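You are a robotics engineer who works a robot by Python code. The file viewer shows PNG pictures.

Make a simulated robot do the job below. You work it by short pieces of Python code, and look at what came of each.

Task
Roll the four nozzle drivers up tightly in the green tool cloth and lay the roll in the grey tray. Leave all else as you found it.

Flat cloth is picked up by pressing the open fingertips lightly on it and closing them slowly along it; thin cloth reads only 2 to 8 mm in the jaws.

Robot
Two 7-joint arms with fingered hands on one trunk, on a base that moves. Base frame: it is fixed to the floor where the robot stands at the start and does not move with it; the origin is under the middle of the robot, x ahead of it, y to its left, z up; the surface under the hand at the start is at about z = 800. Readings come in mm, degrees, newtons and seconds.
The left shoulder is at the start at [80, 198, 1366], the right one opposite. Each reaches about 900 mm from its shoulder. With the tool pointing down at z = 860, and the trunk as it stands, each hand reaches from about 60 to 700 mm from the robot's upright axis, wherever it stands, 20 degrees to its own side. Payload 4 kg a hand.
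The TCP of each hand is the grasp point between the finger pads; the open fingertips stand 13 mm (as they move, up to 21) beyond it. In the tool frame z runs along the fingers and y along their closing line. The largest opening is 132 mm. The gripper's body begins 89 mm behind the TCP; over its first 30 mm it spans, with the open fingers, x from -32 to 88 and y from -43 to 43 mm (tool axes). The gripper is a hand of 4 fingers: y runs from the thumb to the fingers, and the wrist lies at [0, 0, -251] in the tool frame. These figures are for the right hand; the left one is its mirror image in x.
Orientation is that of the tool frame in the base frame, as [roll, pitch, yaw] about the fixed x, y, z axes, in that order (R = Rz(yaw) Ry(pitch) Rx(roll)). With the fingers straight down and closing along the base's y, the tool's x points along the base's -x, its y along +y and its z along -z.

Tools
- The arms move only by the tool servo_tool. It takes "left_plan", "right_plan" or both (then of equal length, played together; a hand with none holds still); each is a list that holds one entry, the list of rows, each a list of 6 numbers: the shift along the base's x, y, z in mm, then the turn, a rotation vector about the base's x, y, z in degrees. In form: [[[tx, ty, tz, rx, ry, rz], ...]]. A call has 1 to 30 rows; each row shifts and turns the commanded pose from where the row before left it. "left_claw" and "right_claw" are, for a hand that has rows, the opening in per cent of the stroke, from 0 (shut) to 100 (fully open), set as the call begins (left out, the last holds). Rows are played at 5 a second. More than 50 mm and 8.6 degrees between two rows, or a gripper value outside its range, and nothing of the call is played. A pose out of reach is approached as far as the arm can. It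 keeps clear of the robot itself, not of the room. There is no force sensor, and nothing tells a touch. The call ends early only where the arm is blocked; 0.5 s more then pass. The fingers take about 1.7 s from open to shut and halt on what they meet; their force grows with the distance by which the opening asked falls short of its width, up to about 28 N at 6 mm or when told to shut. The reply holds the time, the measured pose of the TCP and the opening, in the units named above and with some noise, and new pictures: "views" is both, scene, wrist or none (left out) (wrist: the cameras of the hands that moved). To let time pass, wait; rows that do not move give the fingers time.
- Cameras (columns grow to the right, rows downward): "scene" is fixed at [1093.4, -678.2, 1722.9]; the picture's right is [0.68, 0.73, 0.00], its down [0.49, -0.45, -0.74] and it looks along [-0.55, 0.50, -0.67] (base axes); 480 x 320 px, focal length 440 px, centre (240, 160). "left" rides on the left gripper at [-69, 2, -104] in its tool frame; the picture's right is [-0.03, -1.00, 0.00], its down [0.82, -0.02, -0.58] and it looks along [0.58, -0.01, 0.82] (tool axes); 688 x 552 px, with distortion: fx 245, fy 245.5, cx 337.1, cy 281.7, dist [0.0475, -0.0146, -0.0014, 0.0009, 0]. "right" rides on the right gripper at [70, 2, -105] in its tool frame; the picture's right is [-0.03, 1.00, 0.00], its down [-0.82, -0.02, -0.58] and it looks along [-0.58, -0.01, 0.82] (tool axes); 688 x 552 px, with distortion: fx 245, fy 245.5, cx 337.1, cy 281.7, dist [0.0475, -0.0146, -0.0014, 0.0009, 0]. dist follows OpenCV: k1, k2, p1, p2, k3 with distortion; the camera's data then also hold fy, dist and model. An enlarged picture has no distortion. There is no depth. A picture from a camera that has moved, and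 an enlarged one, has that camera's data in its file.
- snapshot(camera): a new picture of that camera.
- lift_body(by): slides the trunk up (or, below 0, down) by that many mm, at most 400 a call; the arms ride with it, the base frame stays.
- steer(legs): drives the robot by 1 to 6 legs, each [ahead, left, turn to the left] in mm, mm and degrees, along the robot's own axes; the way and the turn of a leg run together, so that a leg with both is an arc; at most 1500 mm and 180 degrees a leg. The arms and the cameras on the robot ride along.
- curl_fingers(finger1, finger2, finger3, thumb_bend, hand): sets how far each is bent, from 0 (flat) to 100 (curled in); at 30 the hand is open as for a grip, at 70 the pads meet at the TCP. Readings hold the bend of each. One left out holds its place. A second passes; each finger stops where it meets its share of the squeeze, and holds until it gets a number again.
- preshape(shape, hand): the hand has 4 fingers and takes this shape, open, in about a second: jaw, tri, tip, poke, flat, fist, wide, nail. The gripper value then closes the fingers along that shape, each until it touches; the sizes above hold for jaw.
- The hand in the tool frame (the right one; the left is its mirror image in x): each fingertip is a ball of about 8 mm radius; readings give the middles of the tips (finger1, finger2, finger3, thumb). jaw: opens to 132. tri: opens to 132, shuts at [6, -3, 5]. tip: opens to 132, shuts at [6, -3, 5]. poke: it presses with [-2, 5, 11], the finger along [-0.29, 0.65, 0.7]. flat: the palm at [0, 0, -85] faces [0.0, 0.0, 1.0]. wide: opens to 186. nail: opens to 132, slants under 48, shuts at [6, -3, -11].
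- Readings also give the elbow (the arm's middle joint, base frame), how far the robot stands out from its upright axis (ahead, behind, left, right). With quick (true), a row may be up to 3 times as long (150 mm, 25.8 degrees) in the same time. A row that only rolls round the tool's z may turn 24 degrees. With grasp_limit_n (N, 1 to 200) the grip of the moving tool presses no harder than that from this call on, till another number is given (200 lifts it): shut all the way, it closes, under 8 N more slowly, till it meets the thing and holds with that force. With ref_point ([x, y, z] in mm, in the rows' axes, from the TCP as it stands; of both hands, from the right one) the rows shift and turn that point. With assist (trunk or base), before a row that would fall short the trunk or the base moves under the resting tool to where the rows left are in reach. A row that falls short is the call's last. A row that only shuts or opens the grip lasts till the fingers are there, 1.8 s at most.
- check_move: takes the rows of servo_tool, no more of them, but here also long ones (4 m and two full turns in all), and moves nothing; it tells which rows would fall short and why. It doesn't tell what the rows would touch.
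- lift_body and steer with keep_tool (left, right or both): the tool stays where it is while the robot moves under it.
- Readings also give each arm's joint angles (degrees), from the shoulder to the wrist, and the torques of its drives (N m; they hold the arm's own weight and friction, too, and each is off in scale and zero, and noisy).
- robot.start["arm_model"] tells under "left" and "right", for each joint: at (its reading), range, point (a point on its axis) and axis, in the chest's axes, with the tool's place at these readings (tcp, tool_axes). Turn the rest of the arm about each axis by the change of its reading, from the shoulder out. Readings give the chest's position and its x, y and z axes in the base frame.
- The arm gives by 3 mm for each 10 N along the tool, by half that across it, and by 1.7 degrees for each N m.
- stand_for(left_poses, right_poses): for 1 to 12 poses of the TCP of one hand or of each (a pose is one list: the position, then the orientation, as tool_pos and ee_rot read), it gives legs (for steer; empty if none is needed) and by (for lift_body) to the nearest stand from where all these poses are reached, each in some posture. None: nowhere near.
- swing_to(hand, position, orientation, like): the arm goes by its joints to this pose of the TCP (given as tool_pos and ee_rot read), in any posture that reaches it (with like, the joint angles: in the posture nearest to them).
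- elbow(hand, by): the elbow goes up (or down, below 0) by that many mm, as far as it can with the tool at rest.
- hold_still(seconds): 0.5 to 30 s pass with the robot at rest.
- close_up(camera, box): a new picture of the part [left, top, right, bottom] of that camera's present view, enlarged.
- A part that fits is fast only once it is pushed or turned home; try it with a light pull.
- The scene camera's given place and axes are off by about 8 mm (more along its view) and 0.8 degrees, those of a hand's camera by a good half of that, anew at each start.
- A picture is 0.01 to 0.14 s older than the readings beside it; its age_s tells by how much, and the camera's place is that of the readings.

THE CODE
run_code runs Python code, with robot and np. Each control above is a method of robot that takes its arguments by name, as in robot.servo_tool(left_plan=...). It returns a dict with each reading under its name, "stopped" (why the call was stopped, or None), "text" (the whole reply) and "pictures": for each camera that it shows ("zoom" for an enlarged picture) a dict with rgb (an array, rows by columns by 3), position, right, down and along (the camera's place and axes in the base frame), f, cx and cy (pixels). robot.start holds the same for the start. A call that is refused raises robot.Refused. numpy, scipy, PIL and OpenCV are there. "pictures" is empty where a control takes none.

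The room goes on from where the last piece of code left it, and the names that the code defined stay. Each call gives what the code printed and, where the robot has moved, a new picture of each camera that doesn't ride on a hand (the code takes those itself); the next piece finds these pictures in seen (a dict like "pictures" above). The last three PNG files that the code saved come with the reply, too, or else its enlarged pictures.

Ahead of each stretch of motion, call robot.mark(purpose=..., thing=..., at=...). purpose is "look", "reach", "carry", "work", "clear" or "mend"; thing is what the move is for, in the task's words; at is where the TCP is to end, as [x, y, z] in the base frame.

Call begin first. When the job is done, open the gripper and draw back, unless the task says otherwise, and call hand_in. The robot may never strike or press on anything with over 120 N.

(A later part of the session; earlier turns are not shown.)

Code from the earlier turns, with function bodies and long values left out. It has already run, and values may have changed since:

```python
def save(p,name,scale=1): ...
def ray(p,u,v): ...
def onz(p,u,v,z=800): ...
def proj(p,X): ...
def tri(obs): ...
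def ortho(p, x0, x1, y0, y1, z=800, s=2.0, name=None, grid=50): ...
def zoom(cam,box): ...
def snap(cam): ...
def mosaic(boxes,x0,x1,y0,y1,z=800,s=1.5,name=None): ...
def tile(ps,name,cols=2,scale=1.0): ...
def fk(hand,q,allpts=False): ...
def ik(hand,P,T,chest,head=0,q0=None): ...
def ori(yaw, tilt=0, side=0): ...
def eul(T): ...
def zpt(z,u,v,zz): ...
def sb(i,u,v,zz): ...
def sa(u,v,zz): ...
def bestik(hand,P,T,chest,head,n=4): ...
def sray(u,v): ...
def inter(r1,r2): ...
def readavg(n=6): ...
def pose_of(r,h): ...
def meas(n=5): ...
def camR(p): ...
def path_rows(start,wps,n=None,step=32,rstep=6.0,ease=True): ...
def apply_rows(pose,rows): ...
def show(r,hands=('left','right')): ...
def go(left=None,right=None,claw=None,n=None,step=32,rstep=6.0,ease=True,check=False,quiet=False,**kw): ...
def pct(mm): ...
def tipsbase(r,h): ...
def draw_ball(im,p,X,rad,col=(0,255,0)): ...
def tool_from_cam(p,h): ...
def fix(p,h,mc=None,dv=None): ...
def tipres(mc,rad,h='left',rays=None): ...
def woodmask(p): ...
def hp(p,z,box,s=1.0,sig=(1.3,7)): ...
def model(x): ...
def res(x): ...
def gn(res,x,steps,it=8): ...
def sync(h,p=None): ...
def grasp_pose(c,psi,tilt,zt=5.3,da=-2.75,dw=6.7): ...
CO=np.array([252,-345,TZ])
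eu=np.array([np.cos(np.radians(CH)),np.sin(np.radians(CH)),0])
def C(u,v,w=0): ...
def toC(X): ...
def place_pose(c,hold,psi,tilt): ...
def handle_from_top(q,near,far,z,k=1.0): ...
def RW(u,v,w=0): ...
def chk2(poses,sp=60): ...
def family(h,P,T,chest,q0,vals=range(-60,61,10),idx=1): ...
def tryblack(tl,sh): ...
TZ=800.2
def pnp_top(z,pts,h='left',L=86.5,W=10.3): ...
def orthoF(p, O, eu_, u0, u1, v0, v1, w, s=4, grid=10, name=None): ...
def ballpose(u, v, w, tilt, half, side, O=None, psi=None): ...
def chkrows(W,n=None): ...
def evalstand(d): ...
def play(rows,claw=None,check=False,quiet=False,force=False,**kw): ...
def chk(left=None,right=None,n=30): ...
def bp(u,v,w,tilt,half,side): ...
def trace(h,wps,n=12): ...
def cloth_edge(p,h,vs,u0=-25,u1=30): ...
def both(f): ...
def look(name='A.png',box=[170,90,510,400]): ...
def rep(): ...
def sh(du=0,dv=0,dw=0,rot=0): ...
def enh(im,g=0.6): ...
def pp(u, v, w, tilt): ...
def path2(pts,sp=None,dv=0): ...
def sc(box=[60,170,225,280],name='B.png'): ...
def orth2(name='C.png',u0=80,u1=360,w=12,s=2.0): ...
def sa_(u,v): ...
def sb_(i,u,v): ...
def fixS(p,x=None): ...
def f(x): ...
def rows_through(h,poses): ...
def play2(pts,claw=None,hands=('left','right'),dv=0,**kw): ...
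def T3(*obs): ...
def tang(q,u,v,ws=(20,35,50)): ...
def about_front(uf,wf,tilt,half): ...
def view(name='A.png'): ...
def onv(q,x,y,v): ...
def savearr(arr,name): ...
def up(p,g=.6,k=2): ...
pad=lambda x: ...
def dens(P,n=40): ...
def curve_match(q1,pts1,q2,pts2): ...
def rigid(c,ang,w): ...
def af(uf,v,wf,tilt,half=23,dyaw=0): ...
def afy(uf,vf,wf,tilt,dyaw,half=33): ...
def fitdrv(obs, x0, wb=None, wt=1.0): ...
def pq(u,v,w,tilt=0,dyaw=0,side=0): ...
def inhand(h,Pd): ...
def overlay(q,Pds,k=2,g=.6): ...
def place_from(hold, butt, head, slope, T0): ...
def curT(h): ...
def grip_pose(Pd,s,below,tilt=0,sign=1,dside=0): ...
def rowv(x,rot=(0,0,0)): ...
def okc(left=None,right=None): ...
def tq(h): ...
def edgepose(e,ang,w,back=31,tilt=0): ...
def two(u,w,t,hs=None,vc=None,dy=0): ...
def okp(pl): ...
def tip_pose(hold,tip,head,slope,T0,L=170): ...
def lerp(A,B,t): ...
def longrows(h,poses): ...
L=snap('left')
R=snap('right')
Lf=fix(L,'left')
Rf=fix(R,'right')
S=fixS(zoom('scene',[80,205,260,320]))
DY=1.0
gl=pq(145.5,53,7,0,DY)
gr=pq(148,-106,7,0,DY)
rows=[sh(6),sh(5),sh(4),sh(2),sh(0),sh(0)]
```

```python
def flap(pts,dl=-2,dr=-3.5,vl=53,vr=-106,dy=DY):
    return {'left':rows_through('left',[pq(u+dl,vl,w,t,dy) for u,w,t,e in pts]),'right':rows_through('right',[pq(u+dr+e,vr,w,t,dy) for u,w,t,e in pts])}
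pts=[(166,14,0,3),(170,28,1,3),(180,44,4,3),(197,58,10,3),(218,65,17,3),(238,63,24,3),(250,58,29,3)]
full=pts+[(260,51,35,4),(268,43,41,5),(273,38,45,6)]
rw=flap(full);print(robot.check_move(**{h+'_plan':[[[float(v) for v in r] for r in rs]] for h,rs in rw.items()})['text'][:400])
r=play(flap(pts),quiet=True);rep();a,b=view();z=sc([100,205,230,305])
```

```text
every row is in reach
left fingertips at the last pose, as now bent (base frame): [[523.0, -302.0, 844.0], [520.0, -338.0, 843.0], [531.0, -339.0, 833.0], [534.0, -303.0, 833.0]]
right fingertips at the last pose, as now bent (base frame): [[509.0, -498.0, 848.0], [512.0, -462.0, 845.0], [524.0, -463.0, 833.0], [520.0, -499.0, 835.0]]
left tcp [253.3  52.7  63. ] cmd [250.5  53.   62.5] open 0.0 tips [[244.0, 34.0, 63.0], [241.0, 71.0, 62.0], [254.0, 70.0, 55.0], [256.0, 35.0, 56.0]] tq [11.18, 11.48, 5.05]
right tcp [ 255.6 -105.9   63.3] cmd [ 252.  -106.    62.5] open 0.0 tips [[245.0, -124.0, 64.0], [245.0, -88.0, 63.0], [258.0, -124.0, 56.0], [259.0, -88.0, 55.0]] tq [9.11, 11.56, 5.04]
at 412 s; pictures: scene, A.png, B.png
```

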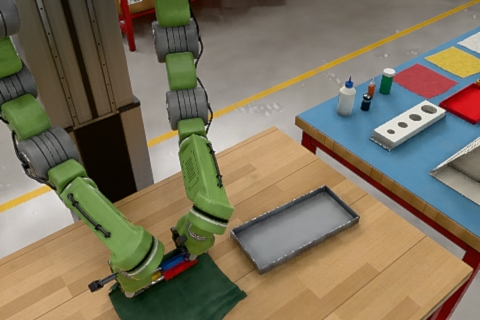

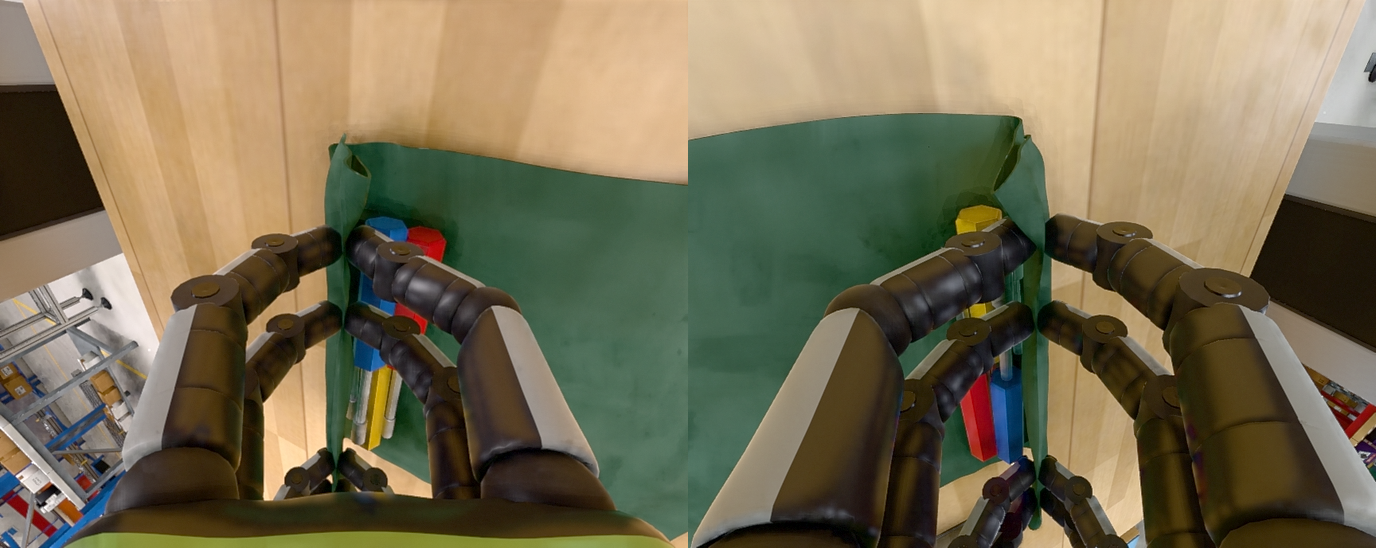

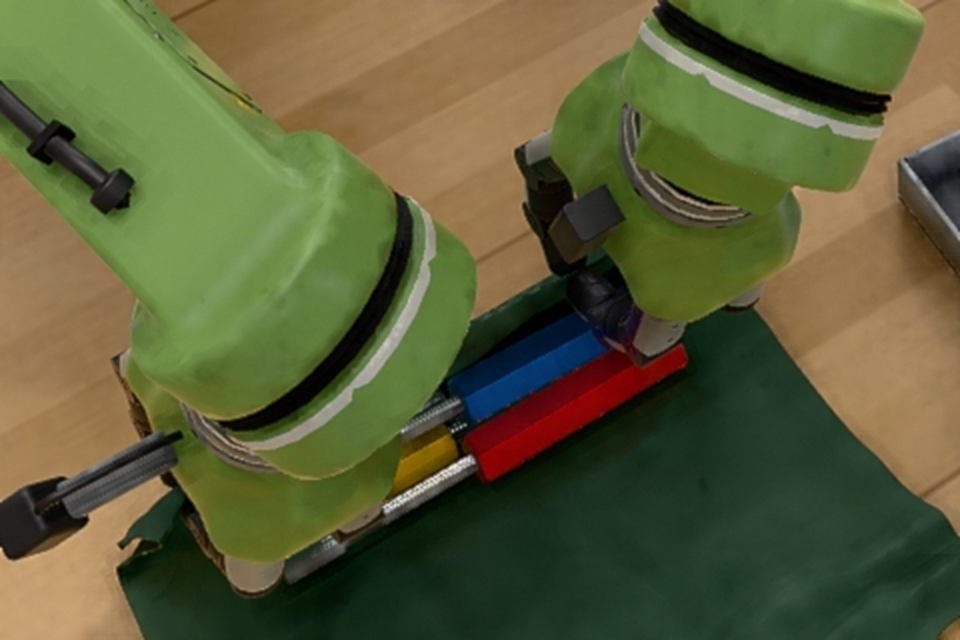

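```python
r=play(flap([(260,51,35,4),(268,44,40,5),(272,39,44,6)]),quiet=True);rep()
a=zoom('left',[250,90,450,340]);b=zoom('right',[230,90,430,340]);tile([enh(a['rgb'],.65),enh(b['rgb'],.65)],'A.png');z=sc([100,215,230,305])
```

```text
left tcp [276.8  53.9  41. ] cmd [273.6  53.1  42.7] open 0.0 tips [[264.0, 72.0, 43.0], [268.0, 35.0, 44.0], [278.0, 36.0, 33.0], [275.0, 72.0, 33.0]] tq [17.15, 10.39, 3.54]
right tcp [ 279.8 -105.2   45.4] cmd [ 278.1 -105.9   42.7] open 0.0 tips [[270.0, -123.0, 49.0], [269.0, -88.0, 48.0], [281.0, -123.0, 38.0], [281.0, -87.0, 36.0]] tq [15.24, 10.88, 3.61]
at 415 s; pictures: scene, A.png, B.png
```

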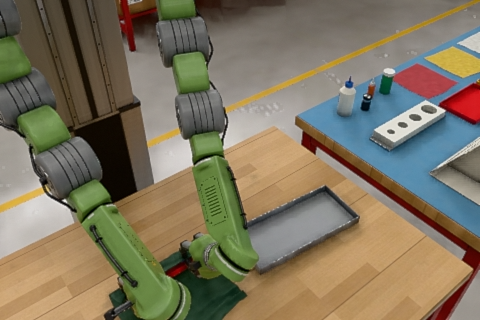

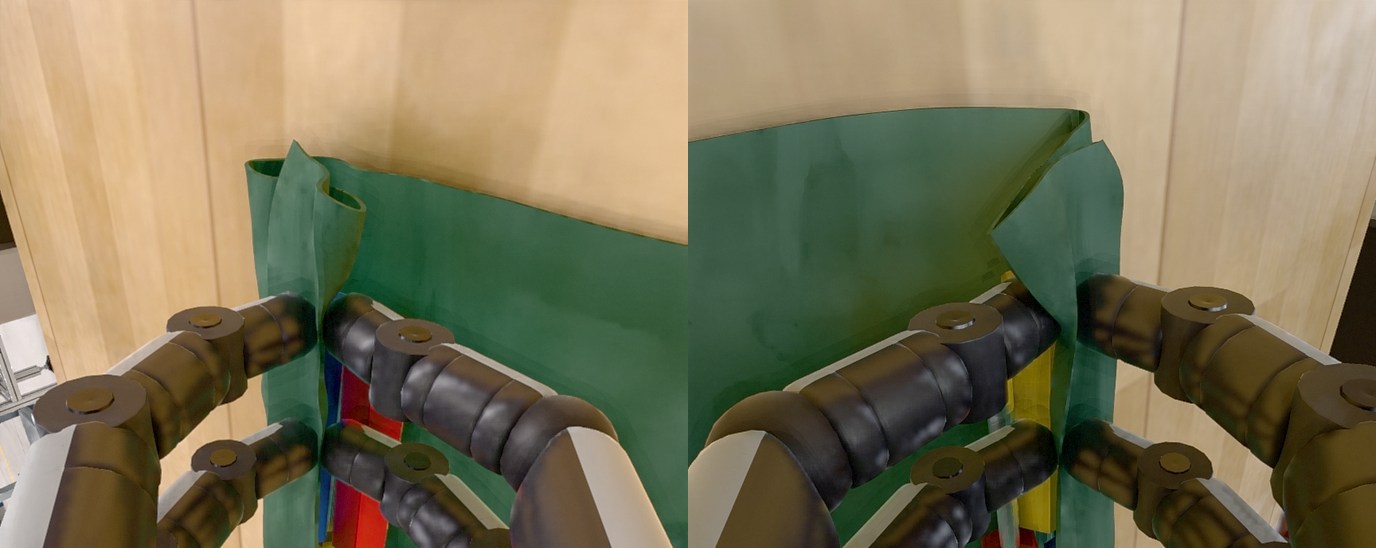

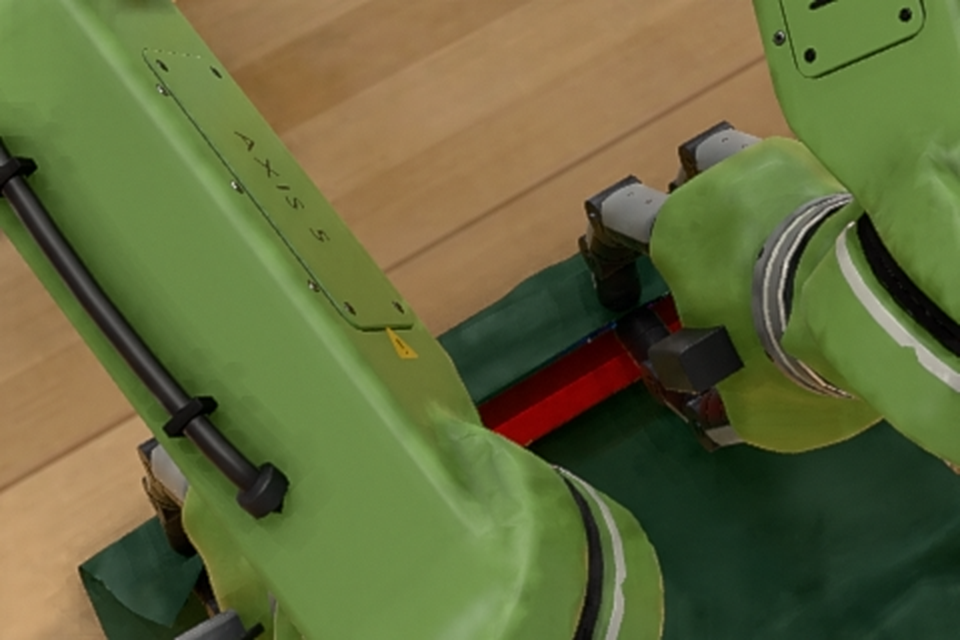

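```python
af_=fix(a,'left');bf_=fix(b,'right')
def line(q,x,y,ws=(0,10,20,30,40)):
    return [tuple(np.round(toC(onz(q,x,y,TZ+w))[:2]).astype(int).tolist())+(w,) for w in ws]
print(a['rgb'].shape,b['rgb'].shape)
sx=a['rgb'].shape[1]/688
for nm,q,x,y in (('L rear end',af_,246,163),('L rear',af_,258,270),('L rear2',af_,264,400),('L rear3',af_,263,530),('R rear end',bf_,1090-688,120),('R rear',bf_,1118-688,270),('R rear2',bf_,1115-688,400),('R rear3',bf_,1113-688,530),('red front L',af_,404,420),('red front L2',af_,385,520)):
    print(nm,line(q,x*sx,y*sx))
S=fixS(z);savearr(orthoF(S,CO,eu,200,320,-140,110,10.5,s=4,grid=10),'C.png')
```

```text
(548, 688, 3) (548, 688, 3)
L rear end [(199, 95, 0), (211, 98, 10), (223, 101, 20), (235, 104, 30), (247, 107, 40)]
L rear [(204, 59, 0), (216, 65, 10), (227, 71, 20), (239, 77, 30), (251, 83, 40)]
L rear2 [(206, 3, 0), (217, 14, 10), (229, 24, 20), (240, 34, 30), (252, 45, 40)]
L rear3 [(203, -78, 0), (214, -61, 10), (226, -45, 20), (238, -28, 30), (250, -11, 40)]
R rear end [(224, -153, 0), (235, -154, 10), (246, -156, 20), (257, -157, 30), (268, -159, 40)]
R rear [(208, -107, 0), (220, -112, 10), (233, -118, 20), (245, -123, 30), (258, -129, 40)]
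R rear2 [(205, -53, 0), (218, -63, 10), (230, -73, 20), (243, -83, 30), (256, -93, 40)]
R rear3 [(200, 23, 0), (213, 6, 10), (226, -10, 20), (239, -27, 30), (253, -44, 40)]
red front L [(274, 30, 0), (280, 38, 10), (287, 46, 20), (293, 54, 30), (299, 62, 40)]
red front L2 [(273, -18, 0), (279, -6, 10), (286, 6, 20), (292, 18, 30), (298, 30, 40)]
at 415 s; pictures: C.png
```

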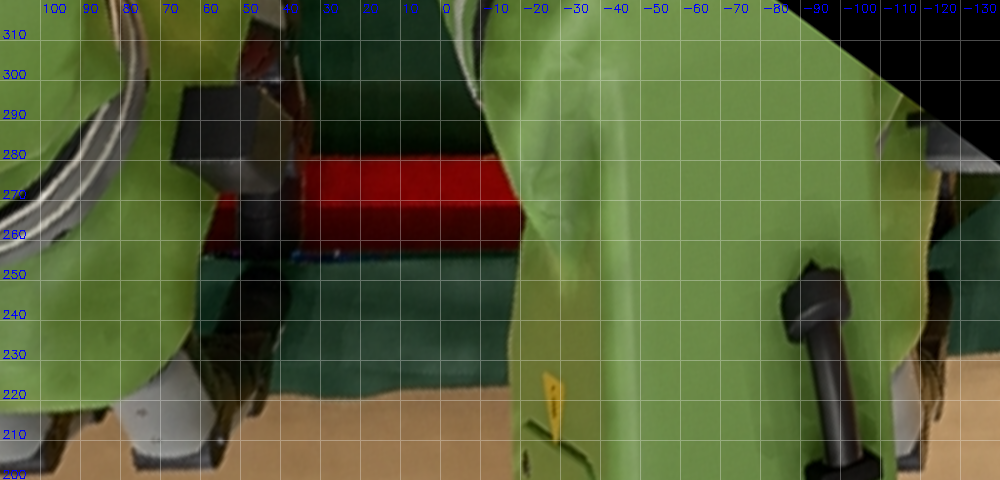

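```python
robot.mark(purpose='clear',thing='near edge of the green tool cloth',at=[float(x) for x in pq(315,-106,42,38)[0]])
rowsL=[sh(0,0,1),sh(2,0,0.5),sh(8,0,0),sh(12,0,0),sh(12,0,2,-2)]
rowsR=[sh(0,0,0),sh(2,0,-1),sh(8,0,-1),sh(12,0,0),sh(12,0,2,-2)]
print(np.round(sh(0,0,0,1),2), np.round(rows_through('left',[pq(272-2,53,39,45,DY)]),2))
```

```text
[0.   0.   0.   0.1  0.99 0.  ] [[ 0.06 -0.01 -0.06  0.09  1.   -0.  ]]
at 415 s; pictures: none, as the robot has not moved
```

```python
r=play({'left':rowsL,'right':rowsR},claw={'left':pct(11),'right':pct(11)},quiet=True);rep()
a=zoom('left',[200,60,480,410]);b=zoom('right',[200,60,480,410]);tile([enh(a['rgb'],.65),enh(b['rgb'],.65)],'A.png');z=sc([100,215,230,305])
```

```text
left hand would fall short: row 3, 4 (row 3: the arm is stretched; short by 5.0 mm and 0.0 degrees; the last pose is in reach with the trunk moved by -50.0 mm; with assist the robot looks for a place from which the rows are in reach)
left fingertips at the last pose, as now bent (base frame): [[555.0, -305.0, 848.0], [554.0, -341.0, 848.0], [565.0, -342.0, 838.0], [566.0, -306.0, 838.0]]
right fingertips at the last pose, as now bent (base frame): [[542.0, -501.0, 847.0], [546.0, -465.0, 847.0], [557.0, -466.0, 835.0], [553.0, -502.0, 837.0]]
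Traceback (most recent call last):
  File "code205", line 1, in <module>
    r=play({'left':rowsL,'right':rowsR},claw={'left':pct(11),'right':pct(11)},quiet=True);rep()
  File "code61", line 9, in play
    print(t);raise RuntimeError('check failed, nothing moved')
             ^^^^^^^^^^^^^^^^^^^^^^^^^^^^^^^^^^^^^^^^^^^^^^^^^
RuntimeError: check failed, nothing moved
at 415 s; pictures: scene
```

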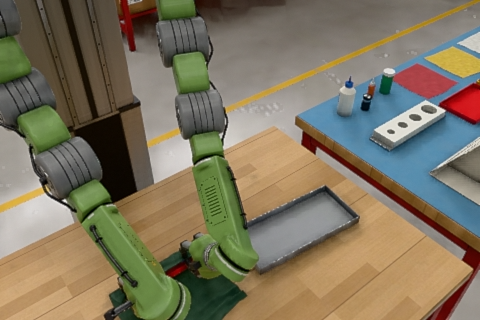

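```python
rowsL=[sh(0,0,1),sh(2,0,0.5,-1),sh(8,0,0,-3),sh(12,0,0,-4),sh(12,0,2,-5)]
rowsR=[sh(0,0,0),sh(2,0,-1,-1),sh(8,0,-1,-3),sh(12,0,0,-4),sh(12,0,2,-5)]
r=play({'left':rowsL,'right':rowsR},claw={'left':pct(11),'right':pct(11)},quiet=True);rep()
a=zoom('left',[200,60,480,410]);b=zoom('right',[200,60,480,410]);tile([enh(a['rgb'],.65),enh(b['rgb'],.65)],'A.png');z=sc([100,215,230,305])
```

```text
left tcp [309.7  53.9  46.8] cmd [307.6  53.1  46.2] open 12.1 tips [[295.0, 36.0, 50.0], [295.0, 72.0, 50.0], [318.0, 36.0, 36.0], [319.0, 72.0, 35.0]] tq [14.94, 11.58, 4.76]
right tcp [ 315.  -105.9   44.9] cmd [ 312.1 -105.9   42.7] open 12.5 tips [[300.0, -124.0, 49.0], [300.0, -88.0, 48.0], [325.0, -124.0, 33.0], [324.0, -88.0, 32.0]] tq [14.25, 11.27, 4.05]
at 417 s; pictures: scene, A.png, B.png
```

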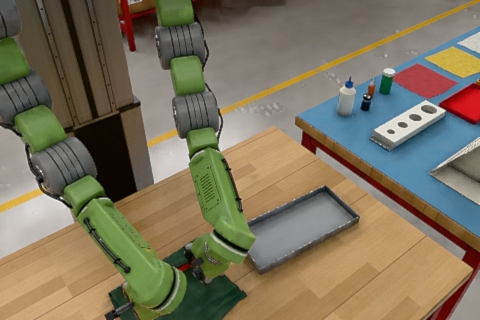

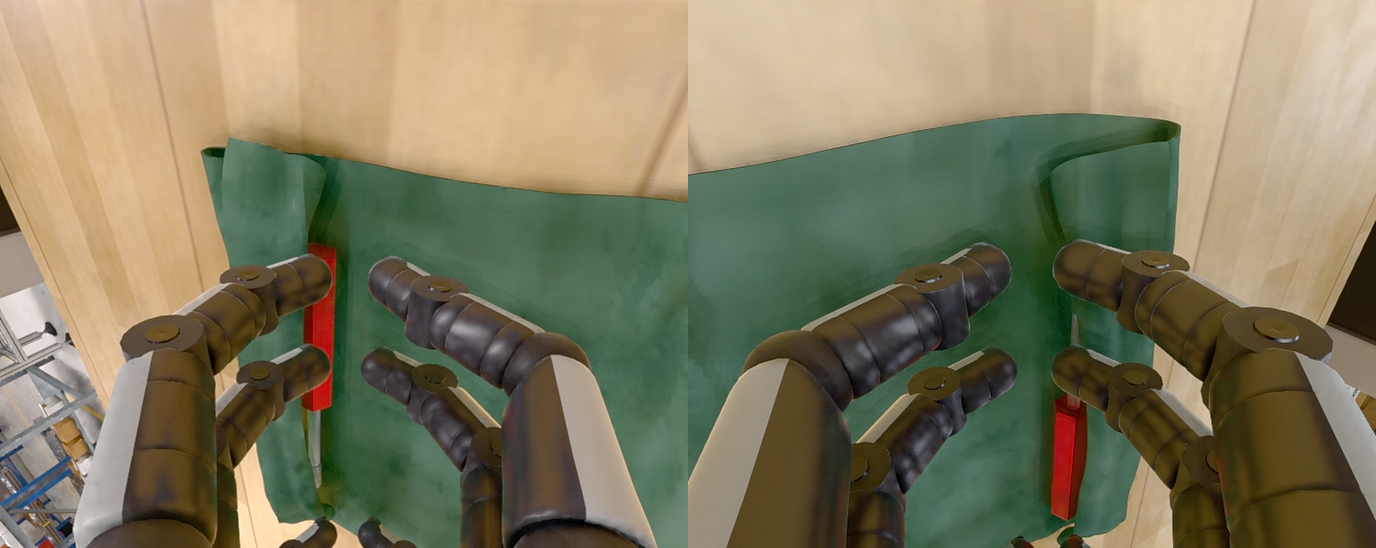

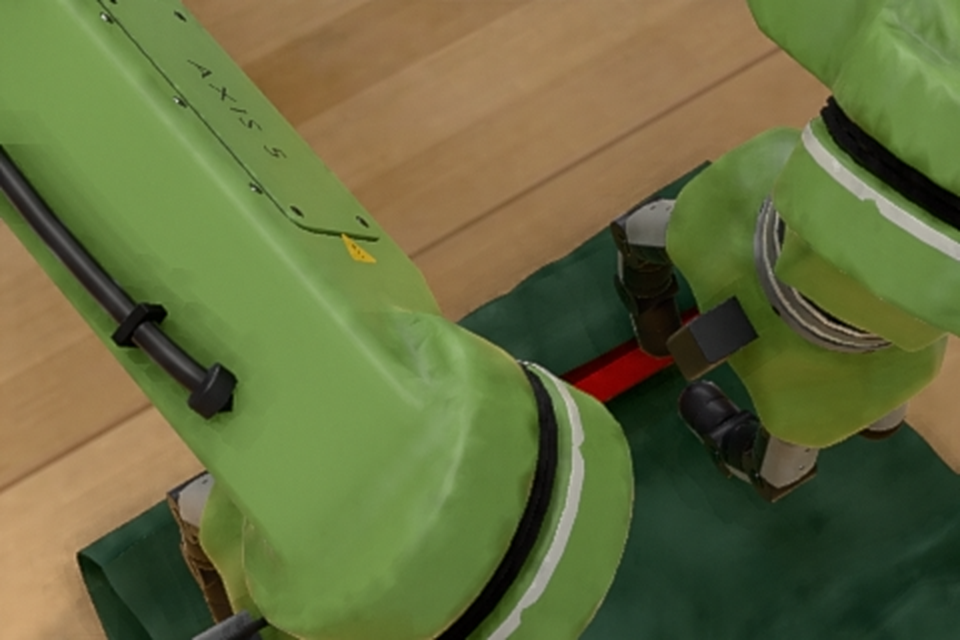

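```python
a=zoom('left',[255,130,375,290]);b=zoom('right',[320,115,440,275]);tile([enh(a['rgb'],.6),enh(b['rgb'],.6)],'A.png')
a2=zoom('left',[255,260,375,420]);b2=zoom('right',[320,260,440,420]);tile([enh(a2['rgb'],.6),enh(b2['rgb'],.6)],'B.png')
```

```text
at 417 s; pictures: A.png, B.png
```

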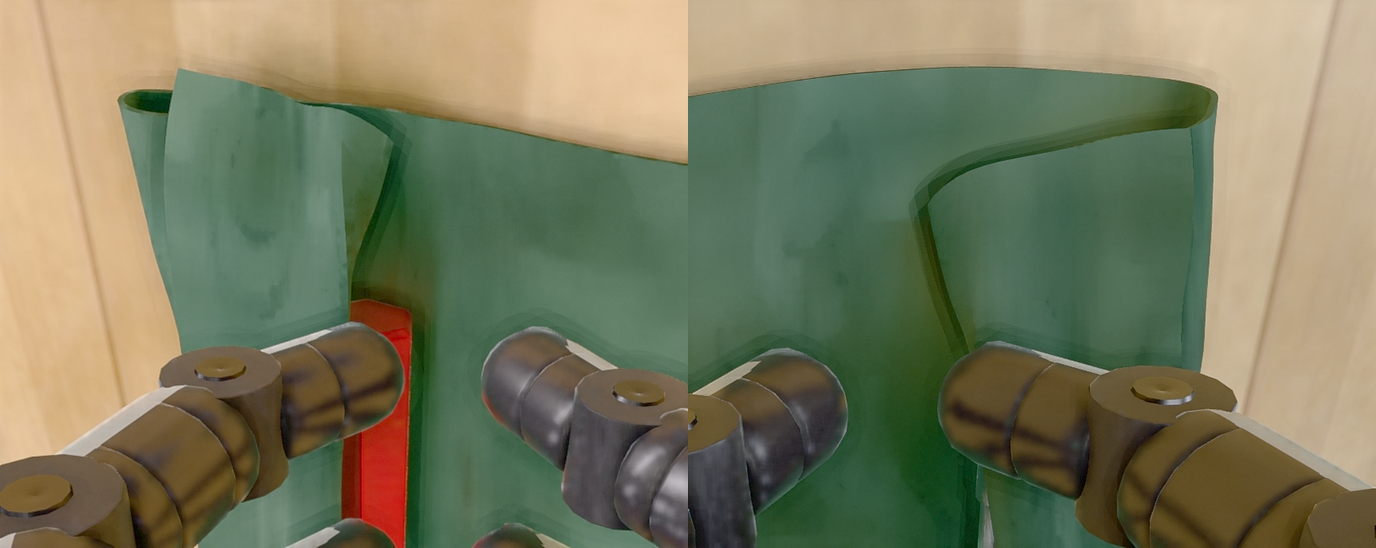

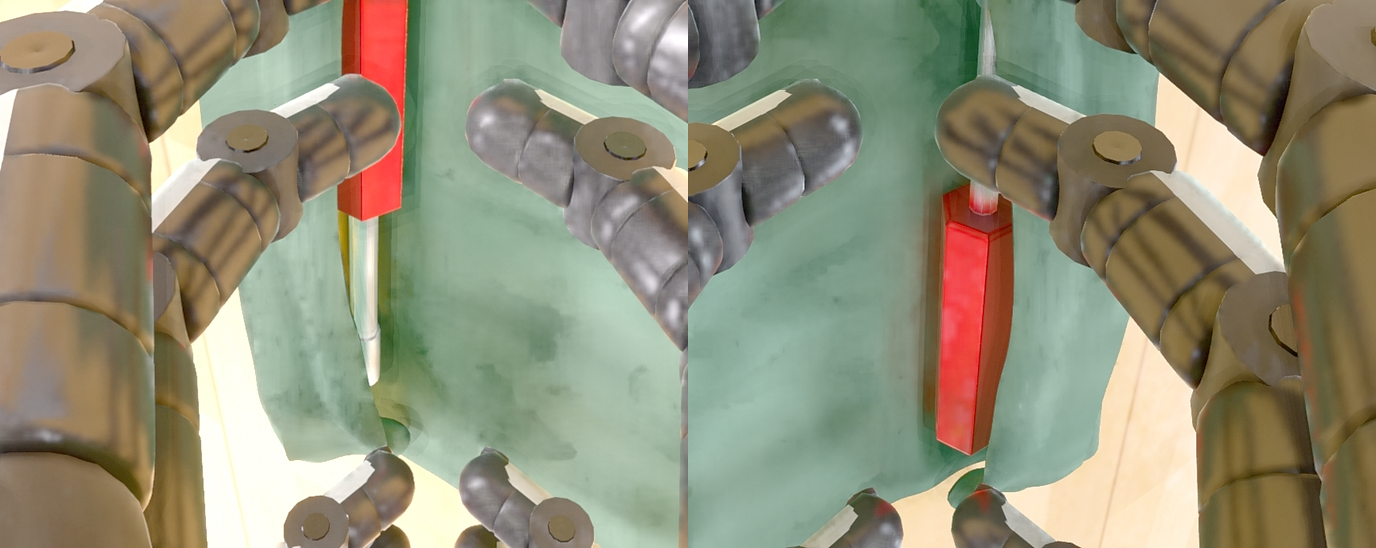

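```python
robot.mark(purpose='reach',thing='far edge of the green tool cloth',at=[float(x) for x in pq(413,-106,7)[0]])
r=go(left=[pq(350,50,52,14,DY),pq(408,46,42,0,DY)],right=[pq(352,-104,52,14,DY),pq(410,-102,42,0,DY)],claw={'left':pct(37),'right':pct(37)},quiet=True,step=28);rep()
L=snap('left');R=snap('right');Lf=fix(L,'left');Rf=fix(R,'right');S=fixS(zoom('scene',[95,210,260,320]))
savearr(np.hstack([enh(orthoF(q,CO,eu,205,470,-175,125,1,s=2,grid=20),.75) for q in (Lf,Rf,S)]),'C.png')
```

```text
left tcp [407.8  48.2  47.4] cmd [408.   46.   47.2] open 36.9 tips [[383.0, 30.0, 43.0], [381.0, 66.0, 42.0], [434.0, 31.0, 42.0], [433.0, 67.0, 43.0]] tq [14.45, 12.5, 5.94]
right tcp [ 413.7 -103.3   49.8] cmd [ 410.  -102.    47.2] open 37.0 tips [[388.0, -123.0, 44.0], [387.0, -86.0, 45.0], [440.0, -121.0, 45.0], [439.0, -85.0, 44.0]] tq [11.84, 11.97, 5.67]
at 419 s; pictures: scene, C.png
```

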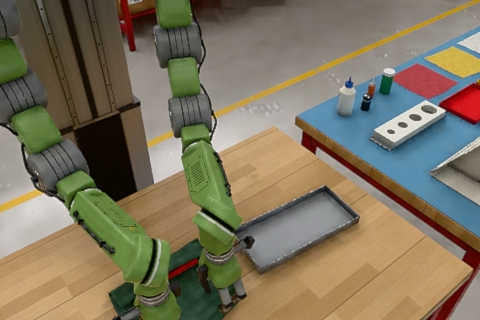

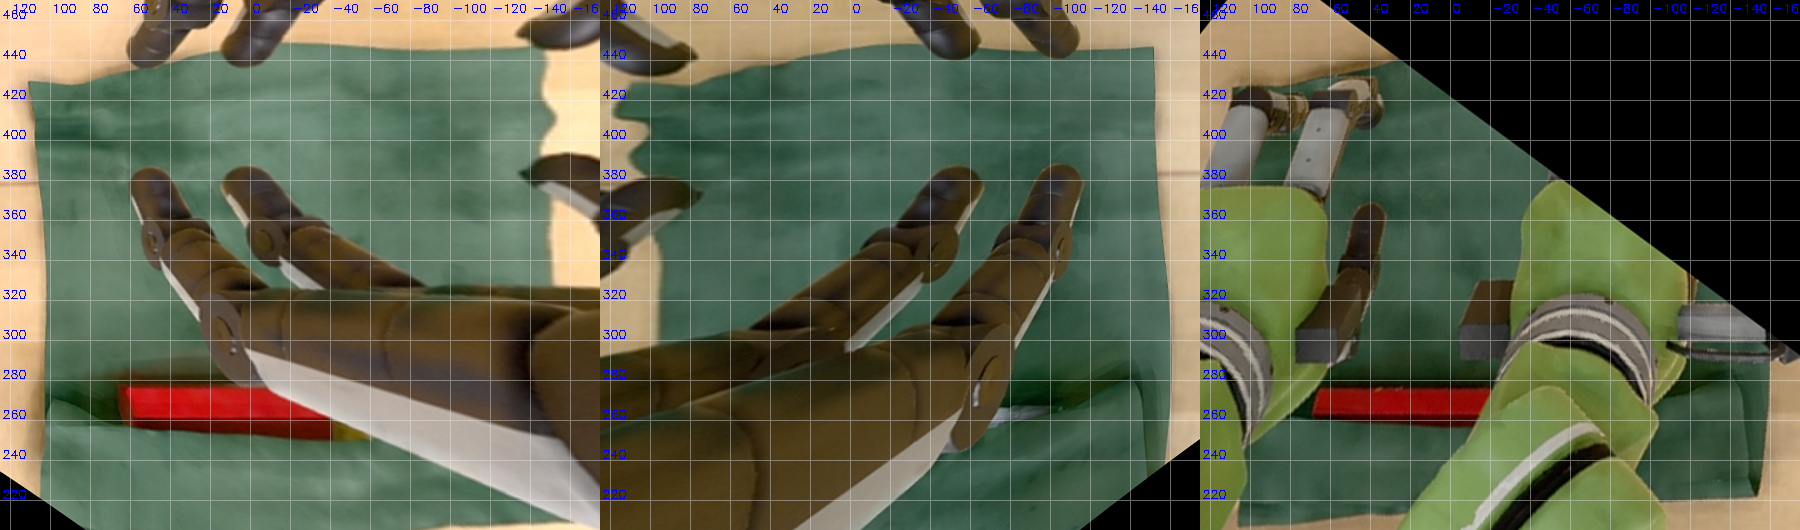

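```python
DYL=3.0
gl=pq(402.5,42,7,0,DYL);gr=pq(411.3,-100,6.5,0,DY)
r=go(left=[pq(403,42.5,20,0,DYL),gl],right=[pq(411.3,-100,20,0,DY),gr],n=5,quiet=True);rep();a,b=view()
```

```text
left tcp [404.1  41.8  13.5] cmd [402.5  42.   12.2] open 37.5 tips [[380.0, 22.0, 9.0], [377.0, 59.0, 8.0], [431.0, 25.0, 9.0], [429.0, 61.0, 9.0]] tq [11.1, 8.77, 3.88]
right tcp [ 415.4 -101.8   15. ] cmd [ 411.3 -100.    11.7] open 37.3 tips [[390.0, -121.0, 9.0], [389.0, -85.0, 11.0], [442.0, -119.0, 10.0], [441.0, -83.0, 9.0]] tq [11.47, 9.92, 4.07]
at 420 s; pictures: scene, A.png
```

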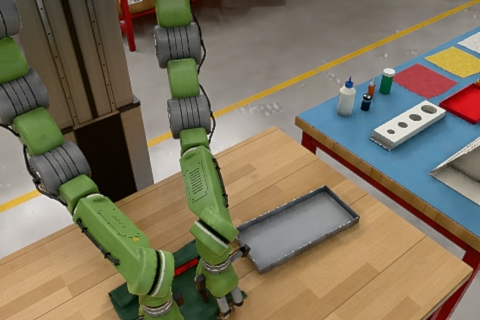

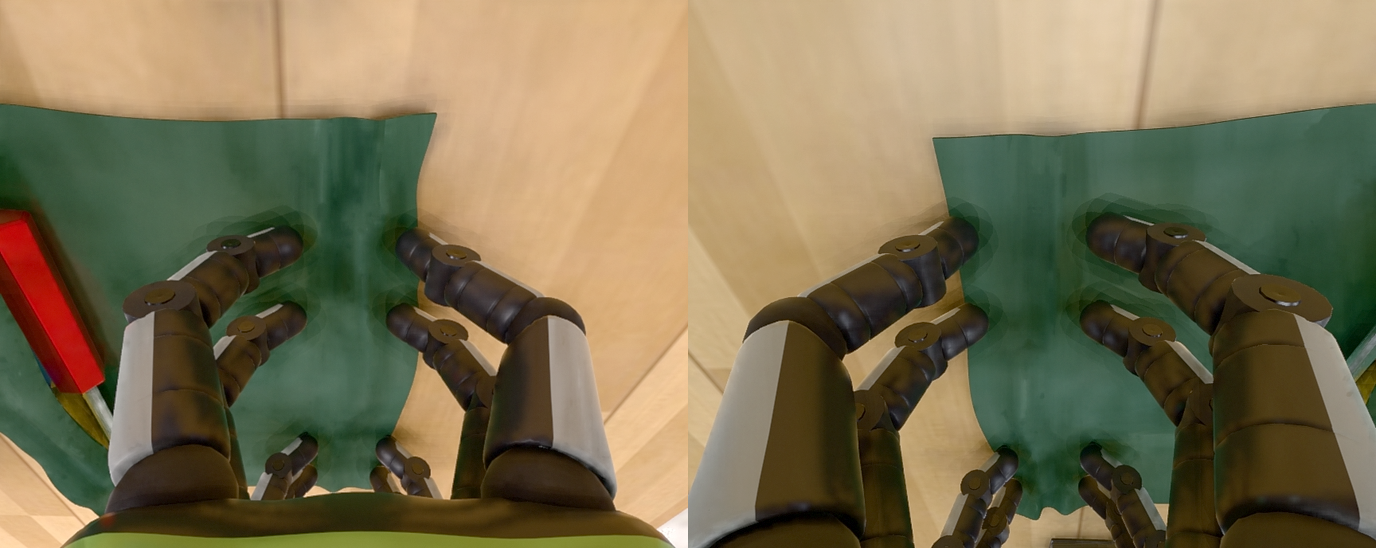

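```python
robot.mark(purpose='work',thing='green tool cloth: wind the far end over the drivers',at=[float(x) for x in pq(200,-100,20,-20)[0]])
rows=[sh(-6),sh(-5),sh(-4),sh(-2),sh(0),sh(0)]
r=play({'left':rows,'right':rows},claw={'left':0,'right':0},quiet=True,grasp_limit_n=14);rep();a,b=view()
```

```text
left tcp [388.   42.3  15. ] cmd [385.5  42.   12.2] open 0.1 tips [[378.0, 24.0, 9.0], [378.0, 59.0, 10.0], [401.0, 25.0, 9.0], [396.0, 61.0, 9.0]] tq [8.49, 7.49, 2.28]
right tcp [398.8 -99.8  16. ] cmd [ 394.3 -100.    11.7] open 0.4 tips [[389.0, -117.0, 8.0], [390.0, -82.0, 10.0], [410.0, -117.0, 9.0], [409.0, -82.0, 12.0]] tq [9.89, 8.63, 4.11]
at 423 s; pictures: scene, A.png
```

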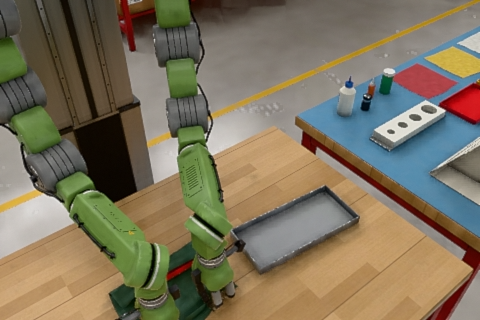

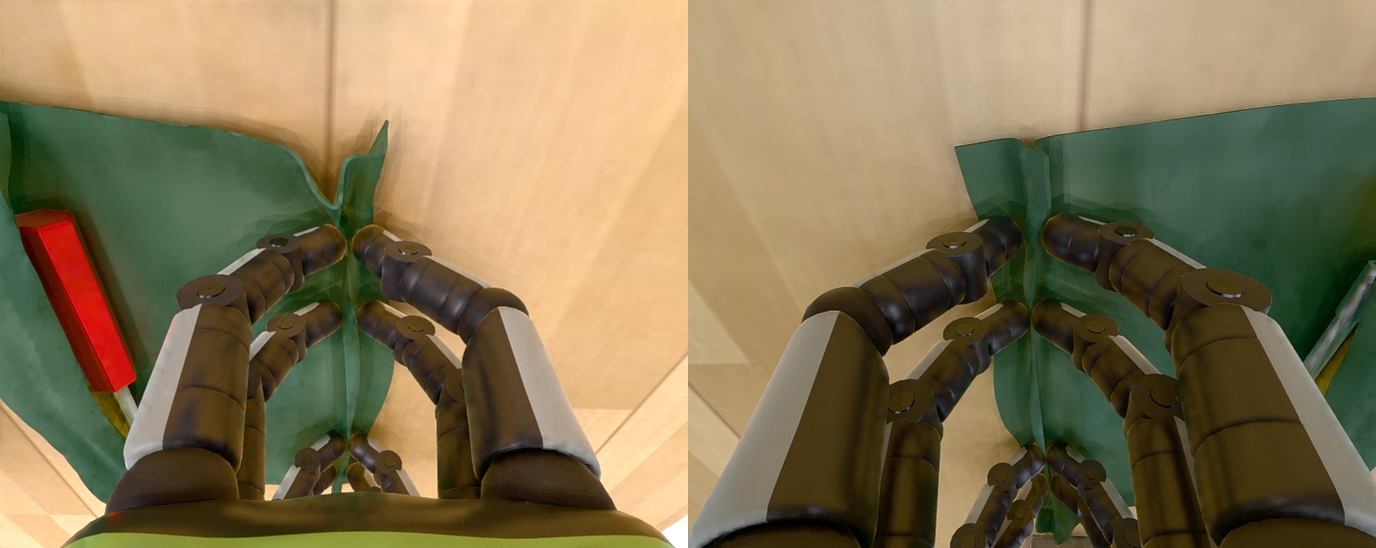

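```python
from scipy.spatial import ConvexHull
def taut(circ,start,tgt):
    th=np.linspace(0,2*np.pi,120,endpoint=False)
    pts=np.vstack([np.c_[u+r*np.cos(th),w+r*np.sin(th)] for u,w,r in circ]);pts=pts[pts[:,1]>0.01]
    cur=np.array(start,float);L=0;d=np.array([1.,0]);allp=np.vstack([pts,tgt])
    for _ in range(400):
        v=allp-cur;n=np.linalg.norm(v,axis=1);ang=np.arctan2(d[0]*v[:,1]-d[1]*v[:,0],v@d);ang[n<1e-6]=9;ang[ang<-1e-6]+=2*np.pi
        i=np.argmin(ang);L+=n[i];d=v[i]/n[i];cur=allp[i]
        if i==len(allp)-1:return L
HL=[(270,10.5,11.5),(268,17,11),(252,23.5,14),(237,10.5,13.5)];HR=[(272,10,6),(270,14,8),(253,27,9),(238,10,9)]
PL=[(386,20),(378,48),(362,74),(338,95),(308,107),(278,110),(250,104),(226,89),(208,66),(199,42),(198,26)]
PR=[(397,20),(389,52),(371,81),(344,105),(311,119),(277,123),(244,117),(215,101),(193,74),(182,46),(180,26)]
for p,q in zip(PL,PR): print(p,round(taut(HL,(270,0),p),1),q,round(taut(HR,(270,0),q),1))
```

```text
(386, 20) 117.8 (397, 20) 128.6
(378, 48) 118.6 (389, 52) 129.9
(362, 74) 119.1 (371, 81) 129.5
(338, 95) 119.2 (344, 105) 128.7
(308, 107) 117.9 (311, 119) 127.1
(278, 110) 117.4 (277, 123) 126.2
(250, 104) 116.6 (244, 117) 125.7
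(226, 89) 114.7 (215, 101) 125.0
(208, 66) 112.8 (193, 74) 122.6
(199, 42) 114.0 (182, 46) 123.5
(198, 26) 116.0 (180, 26) 125.5
at 423 s; pictures: none, as the robot has not moved
```

```python
TI=[0,0,-1,-3,-5,-8,-11,-15,-19,-22,-24]
DYs=[(3,1.5),(3.5,2.5),(3.5,3),(2.5,2.5),(1.5,1.5),(0,0),(-2,-2),(-3.5,-3.5),(-5,-5),(-6,-6),(-6,-6)]
def tailposes(i): return pq(PL[i][0]-1.5,42,PL[i][1],TI[i],DYs[i][0]),pq(PR[i][0]-3.5,-100,PR[i][1]-1.5,TI[i],DYs[i][1])
ps=[tailposes(i) for i in range(11)]
first=(pq(385.5,42,11,0,3),pq(394.3,-100,10,0,1))
rw={'left':rows_through('left',[first[0]]+[p[0] for p in ps]),'right':rows_through('right',[first[1]]+[p[1] for p in ps])}
print(robot.check_move(**{h+'_plan':[[[float(v) for v in r] for r in rs]] for h,rs in rw.items()})['text'][:300])
r=play({h:rs[:10] for h,rs in rw.items()},quiet=True);rep();a,b=view();z=sc([85,205,235,305])
```

```text
every row is in reach
left fingertips at the last pose, as now bent (base frame): [[450.0, -305.0, 822.0], [444.0, -340.0, 823.0], [458.0, -343.0, 829.0], [465.0, -307.0, 828.0]]
right fingertips at the last pose, as now bent (base frame): [[410.0, -480.0, 825.0], [419.0, -446.0, 823.0], [432.0, -44
left tcp [207.3  43.1  72.4] cmd [204.8  42.1  70.9] open 0.1 tips [[202.0, 25.0, 66.0], [203.0, 61.0, 64.0], [217.0, 25.0, 70.0], [218.0, 61.0, 69.0]] tq [2.12, 7.66, 5.82]
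right tcp [ 191.3 -101.3   80.5] cmd [187.8 -99.9  77.4] open 0.2 tips [[184.0, -118.0, 73.0], [190.0, -83.0, 73.0], [199.0, -120.0, 79.0], [204.0, -84.0, 78.0]] tq [-1.89, 5.53, 5.13]
at 428 s; pictures: scene, A.png, B.png
```

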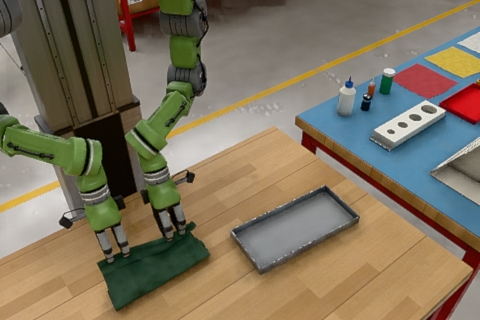

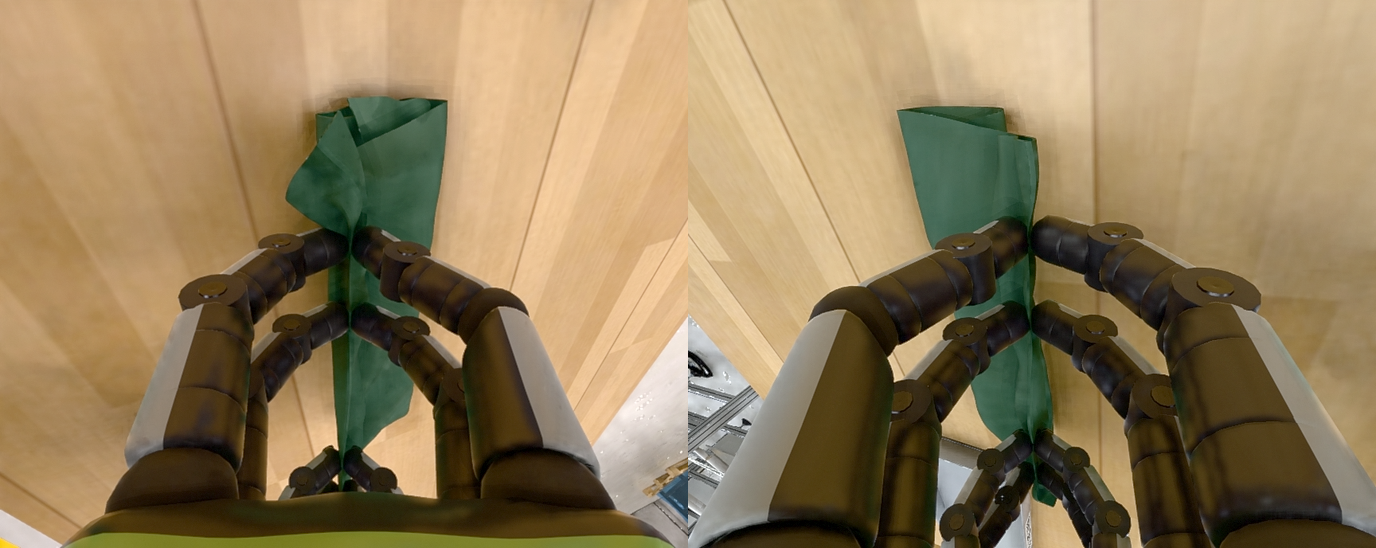

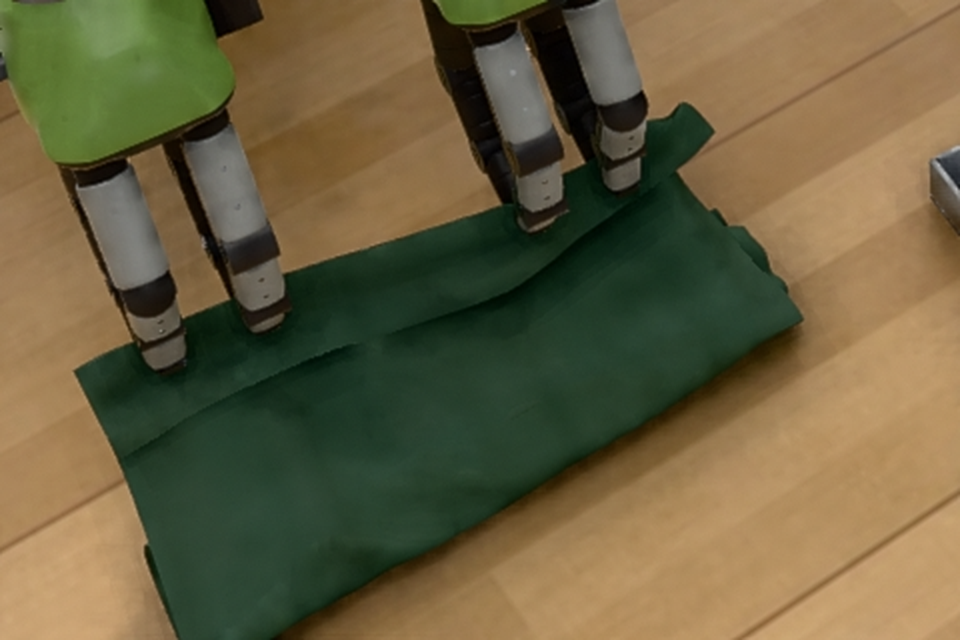

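```python
def front_view(w=8,u0=160,u1=320,name='C.png',box=[85,205,235,320],s=3):
    L=snap('left');R=snap('right');Lf=fix(L,'left');Rf=fix(R,'right');S=fixS(zoom('scene',box))
    savearr(np.vstack([enh(orthoF(q,CO,eu,u0,u1,-175,125,w,s=s,grid=10),.75) for q in (Lf,Rf,S)]),name);return Lf,Rf,S
Lf,Rf,S=front_view(8,200,320,s=3.4)
```

```text
at 428 s; pictures: C.png
```

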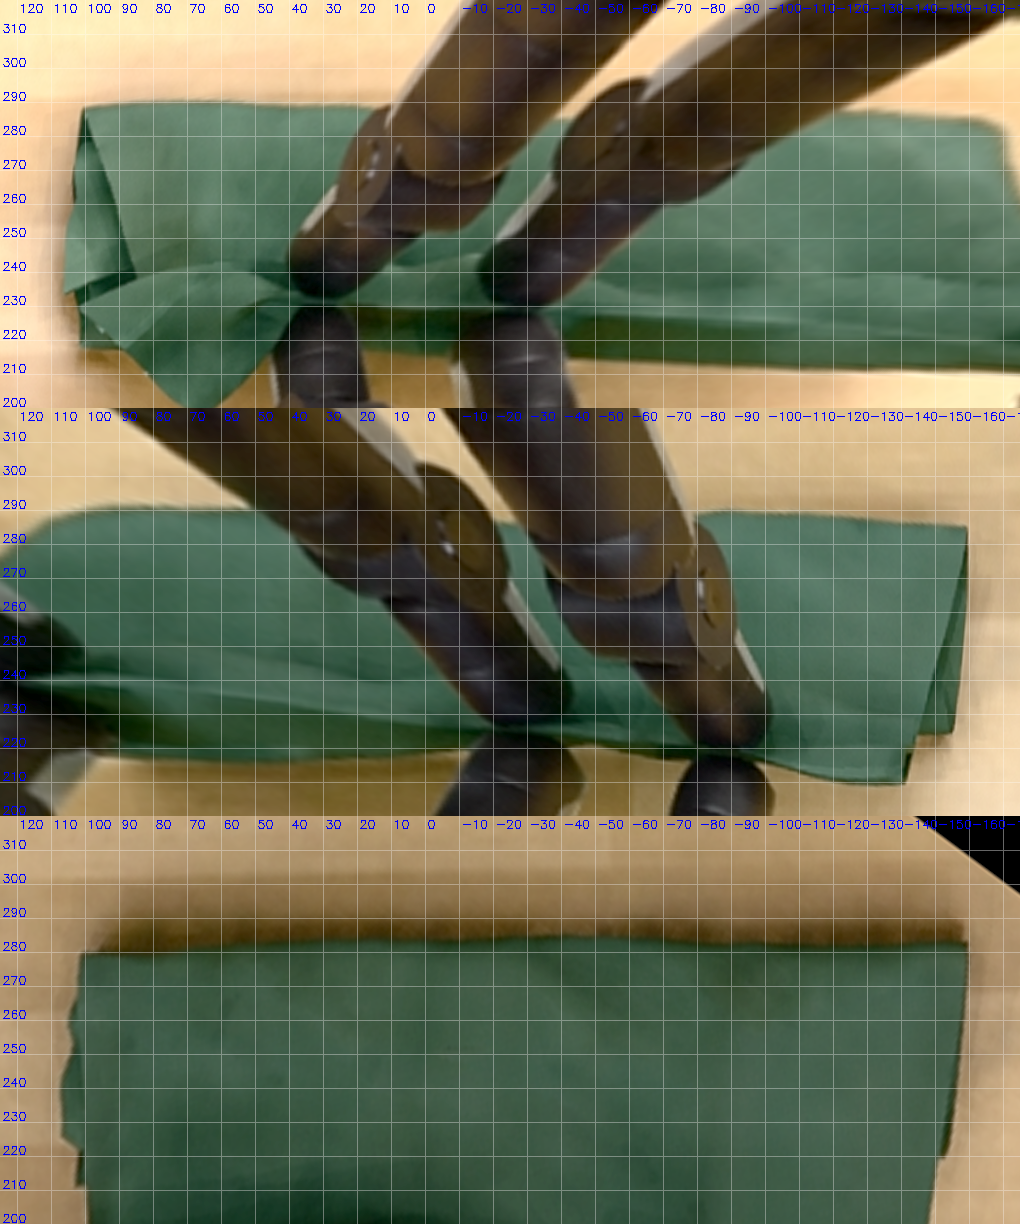

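```python
for p,q in (((196,44),(179,48)),((193,30),(175,31)),((193,22),(175,22))): print(round(taut(HL,(270,0),p),1),round(taut(HR,(270,0),q),1))
Lp=[pq(196-0.5,42,44,-22,-6),pq(193-0.5,42,30,-24,-6),pq(193-0.5,42,22,-24,-6)]
Rp=[pq(179-3,-100,46.5,-22,-6),pq(175-3,-100,29.5,-24,-6),pq(175-3,-100,20.5,-24,-6)]
r=play({'left':rows_through('left',Lp),'right':rows_through('right',Rp)},quiet=True);rep();a,b=view();z=sc([85,205,235,320]);Lf,Rf,S=front_view(8,160,300,s=3)
```

```text
117.2 126.8
120.3 130.0
121.8 131.1
left tcp [191.3  41.7  24.8] cmd [190.4  42.2  26.8] open 0.1 tips [[187.0, 24.0, 18.0], [188.0, 60.0, 16.0], [200.0, 24.0, 23.0], [202.0, 59.0, 22.0]] tq [0.55, 6.76, 5.48]
right tcp [173.7 -99.7  27.4] cmd [169.9 -99.8  25.3] open 0.2 tips [[167.0, -116.0, 20.0], [174.0, -81.0, 19.0], [181.0, -119.0, 26.0], [186.0, -83.0, 25.0]] tq [-3.07, 4.37, 4.84]
at 429 s; pictures: scene, A.png, B.png, C.png
```

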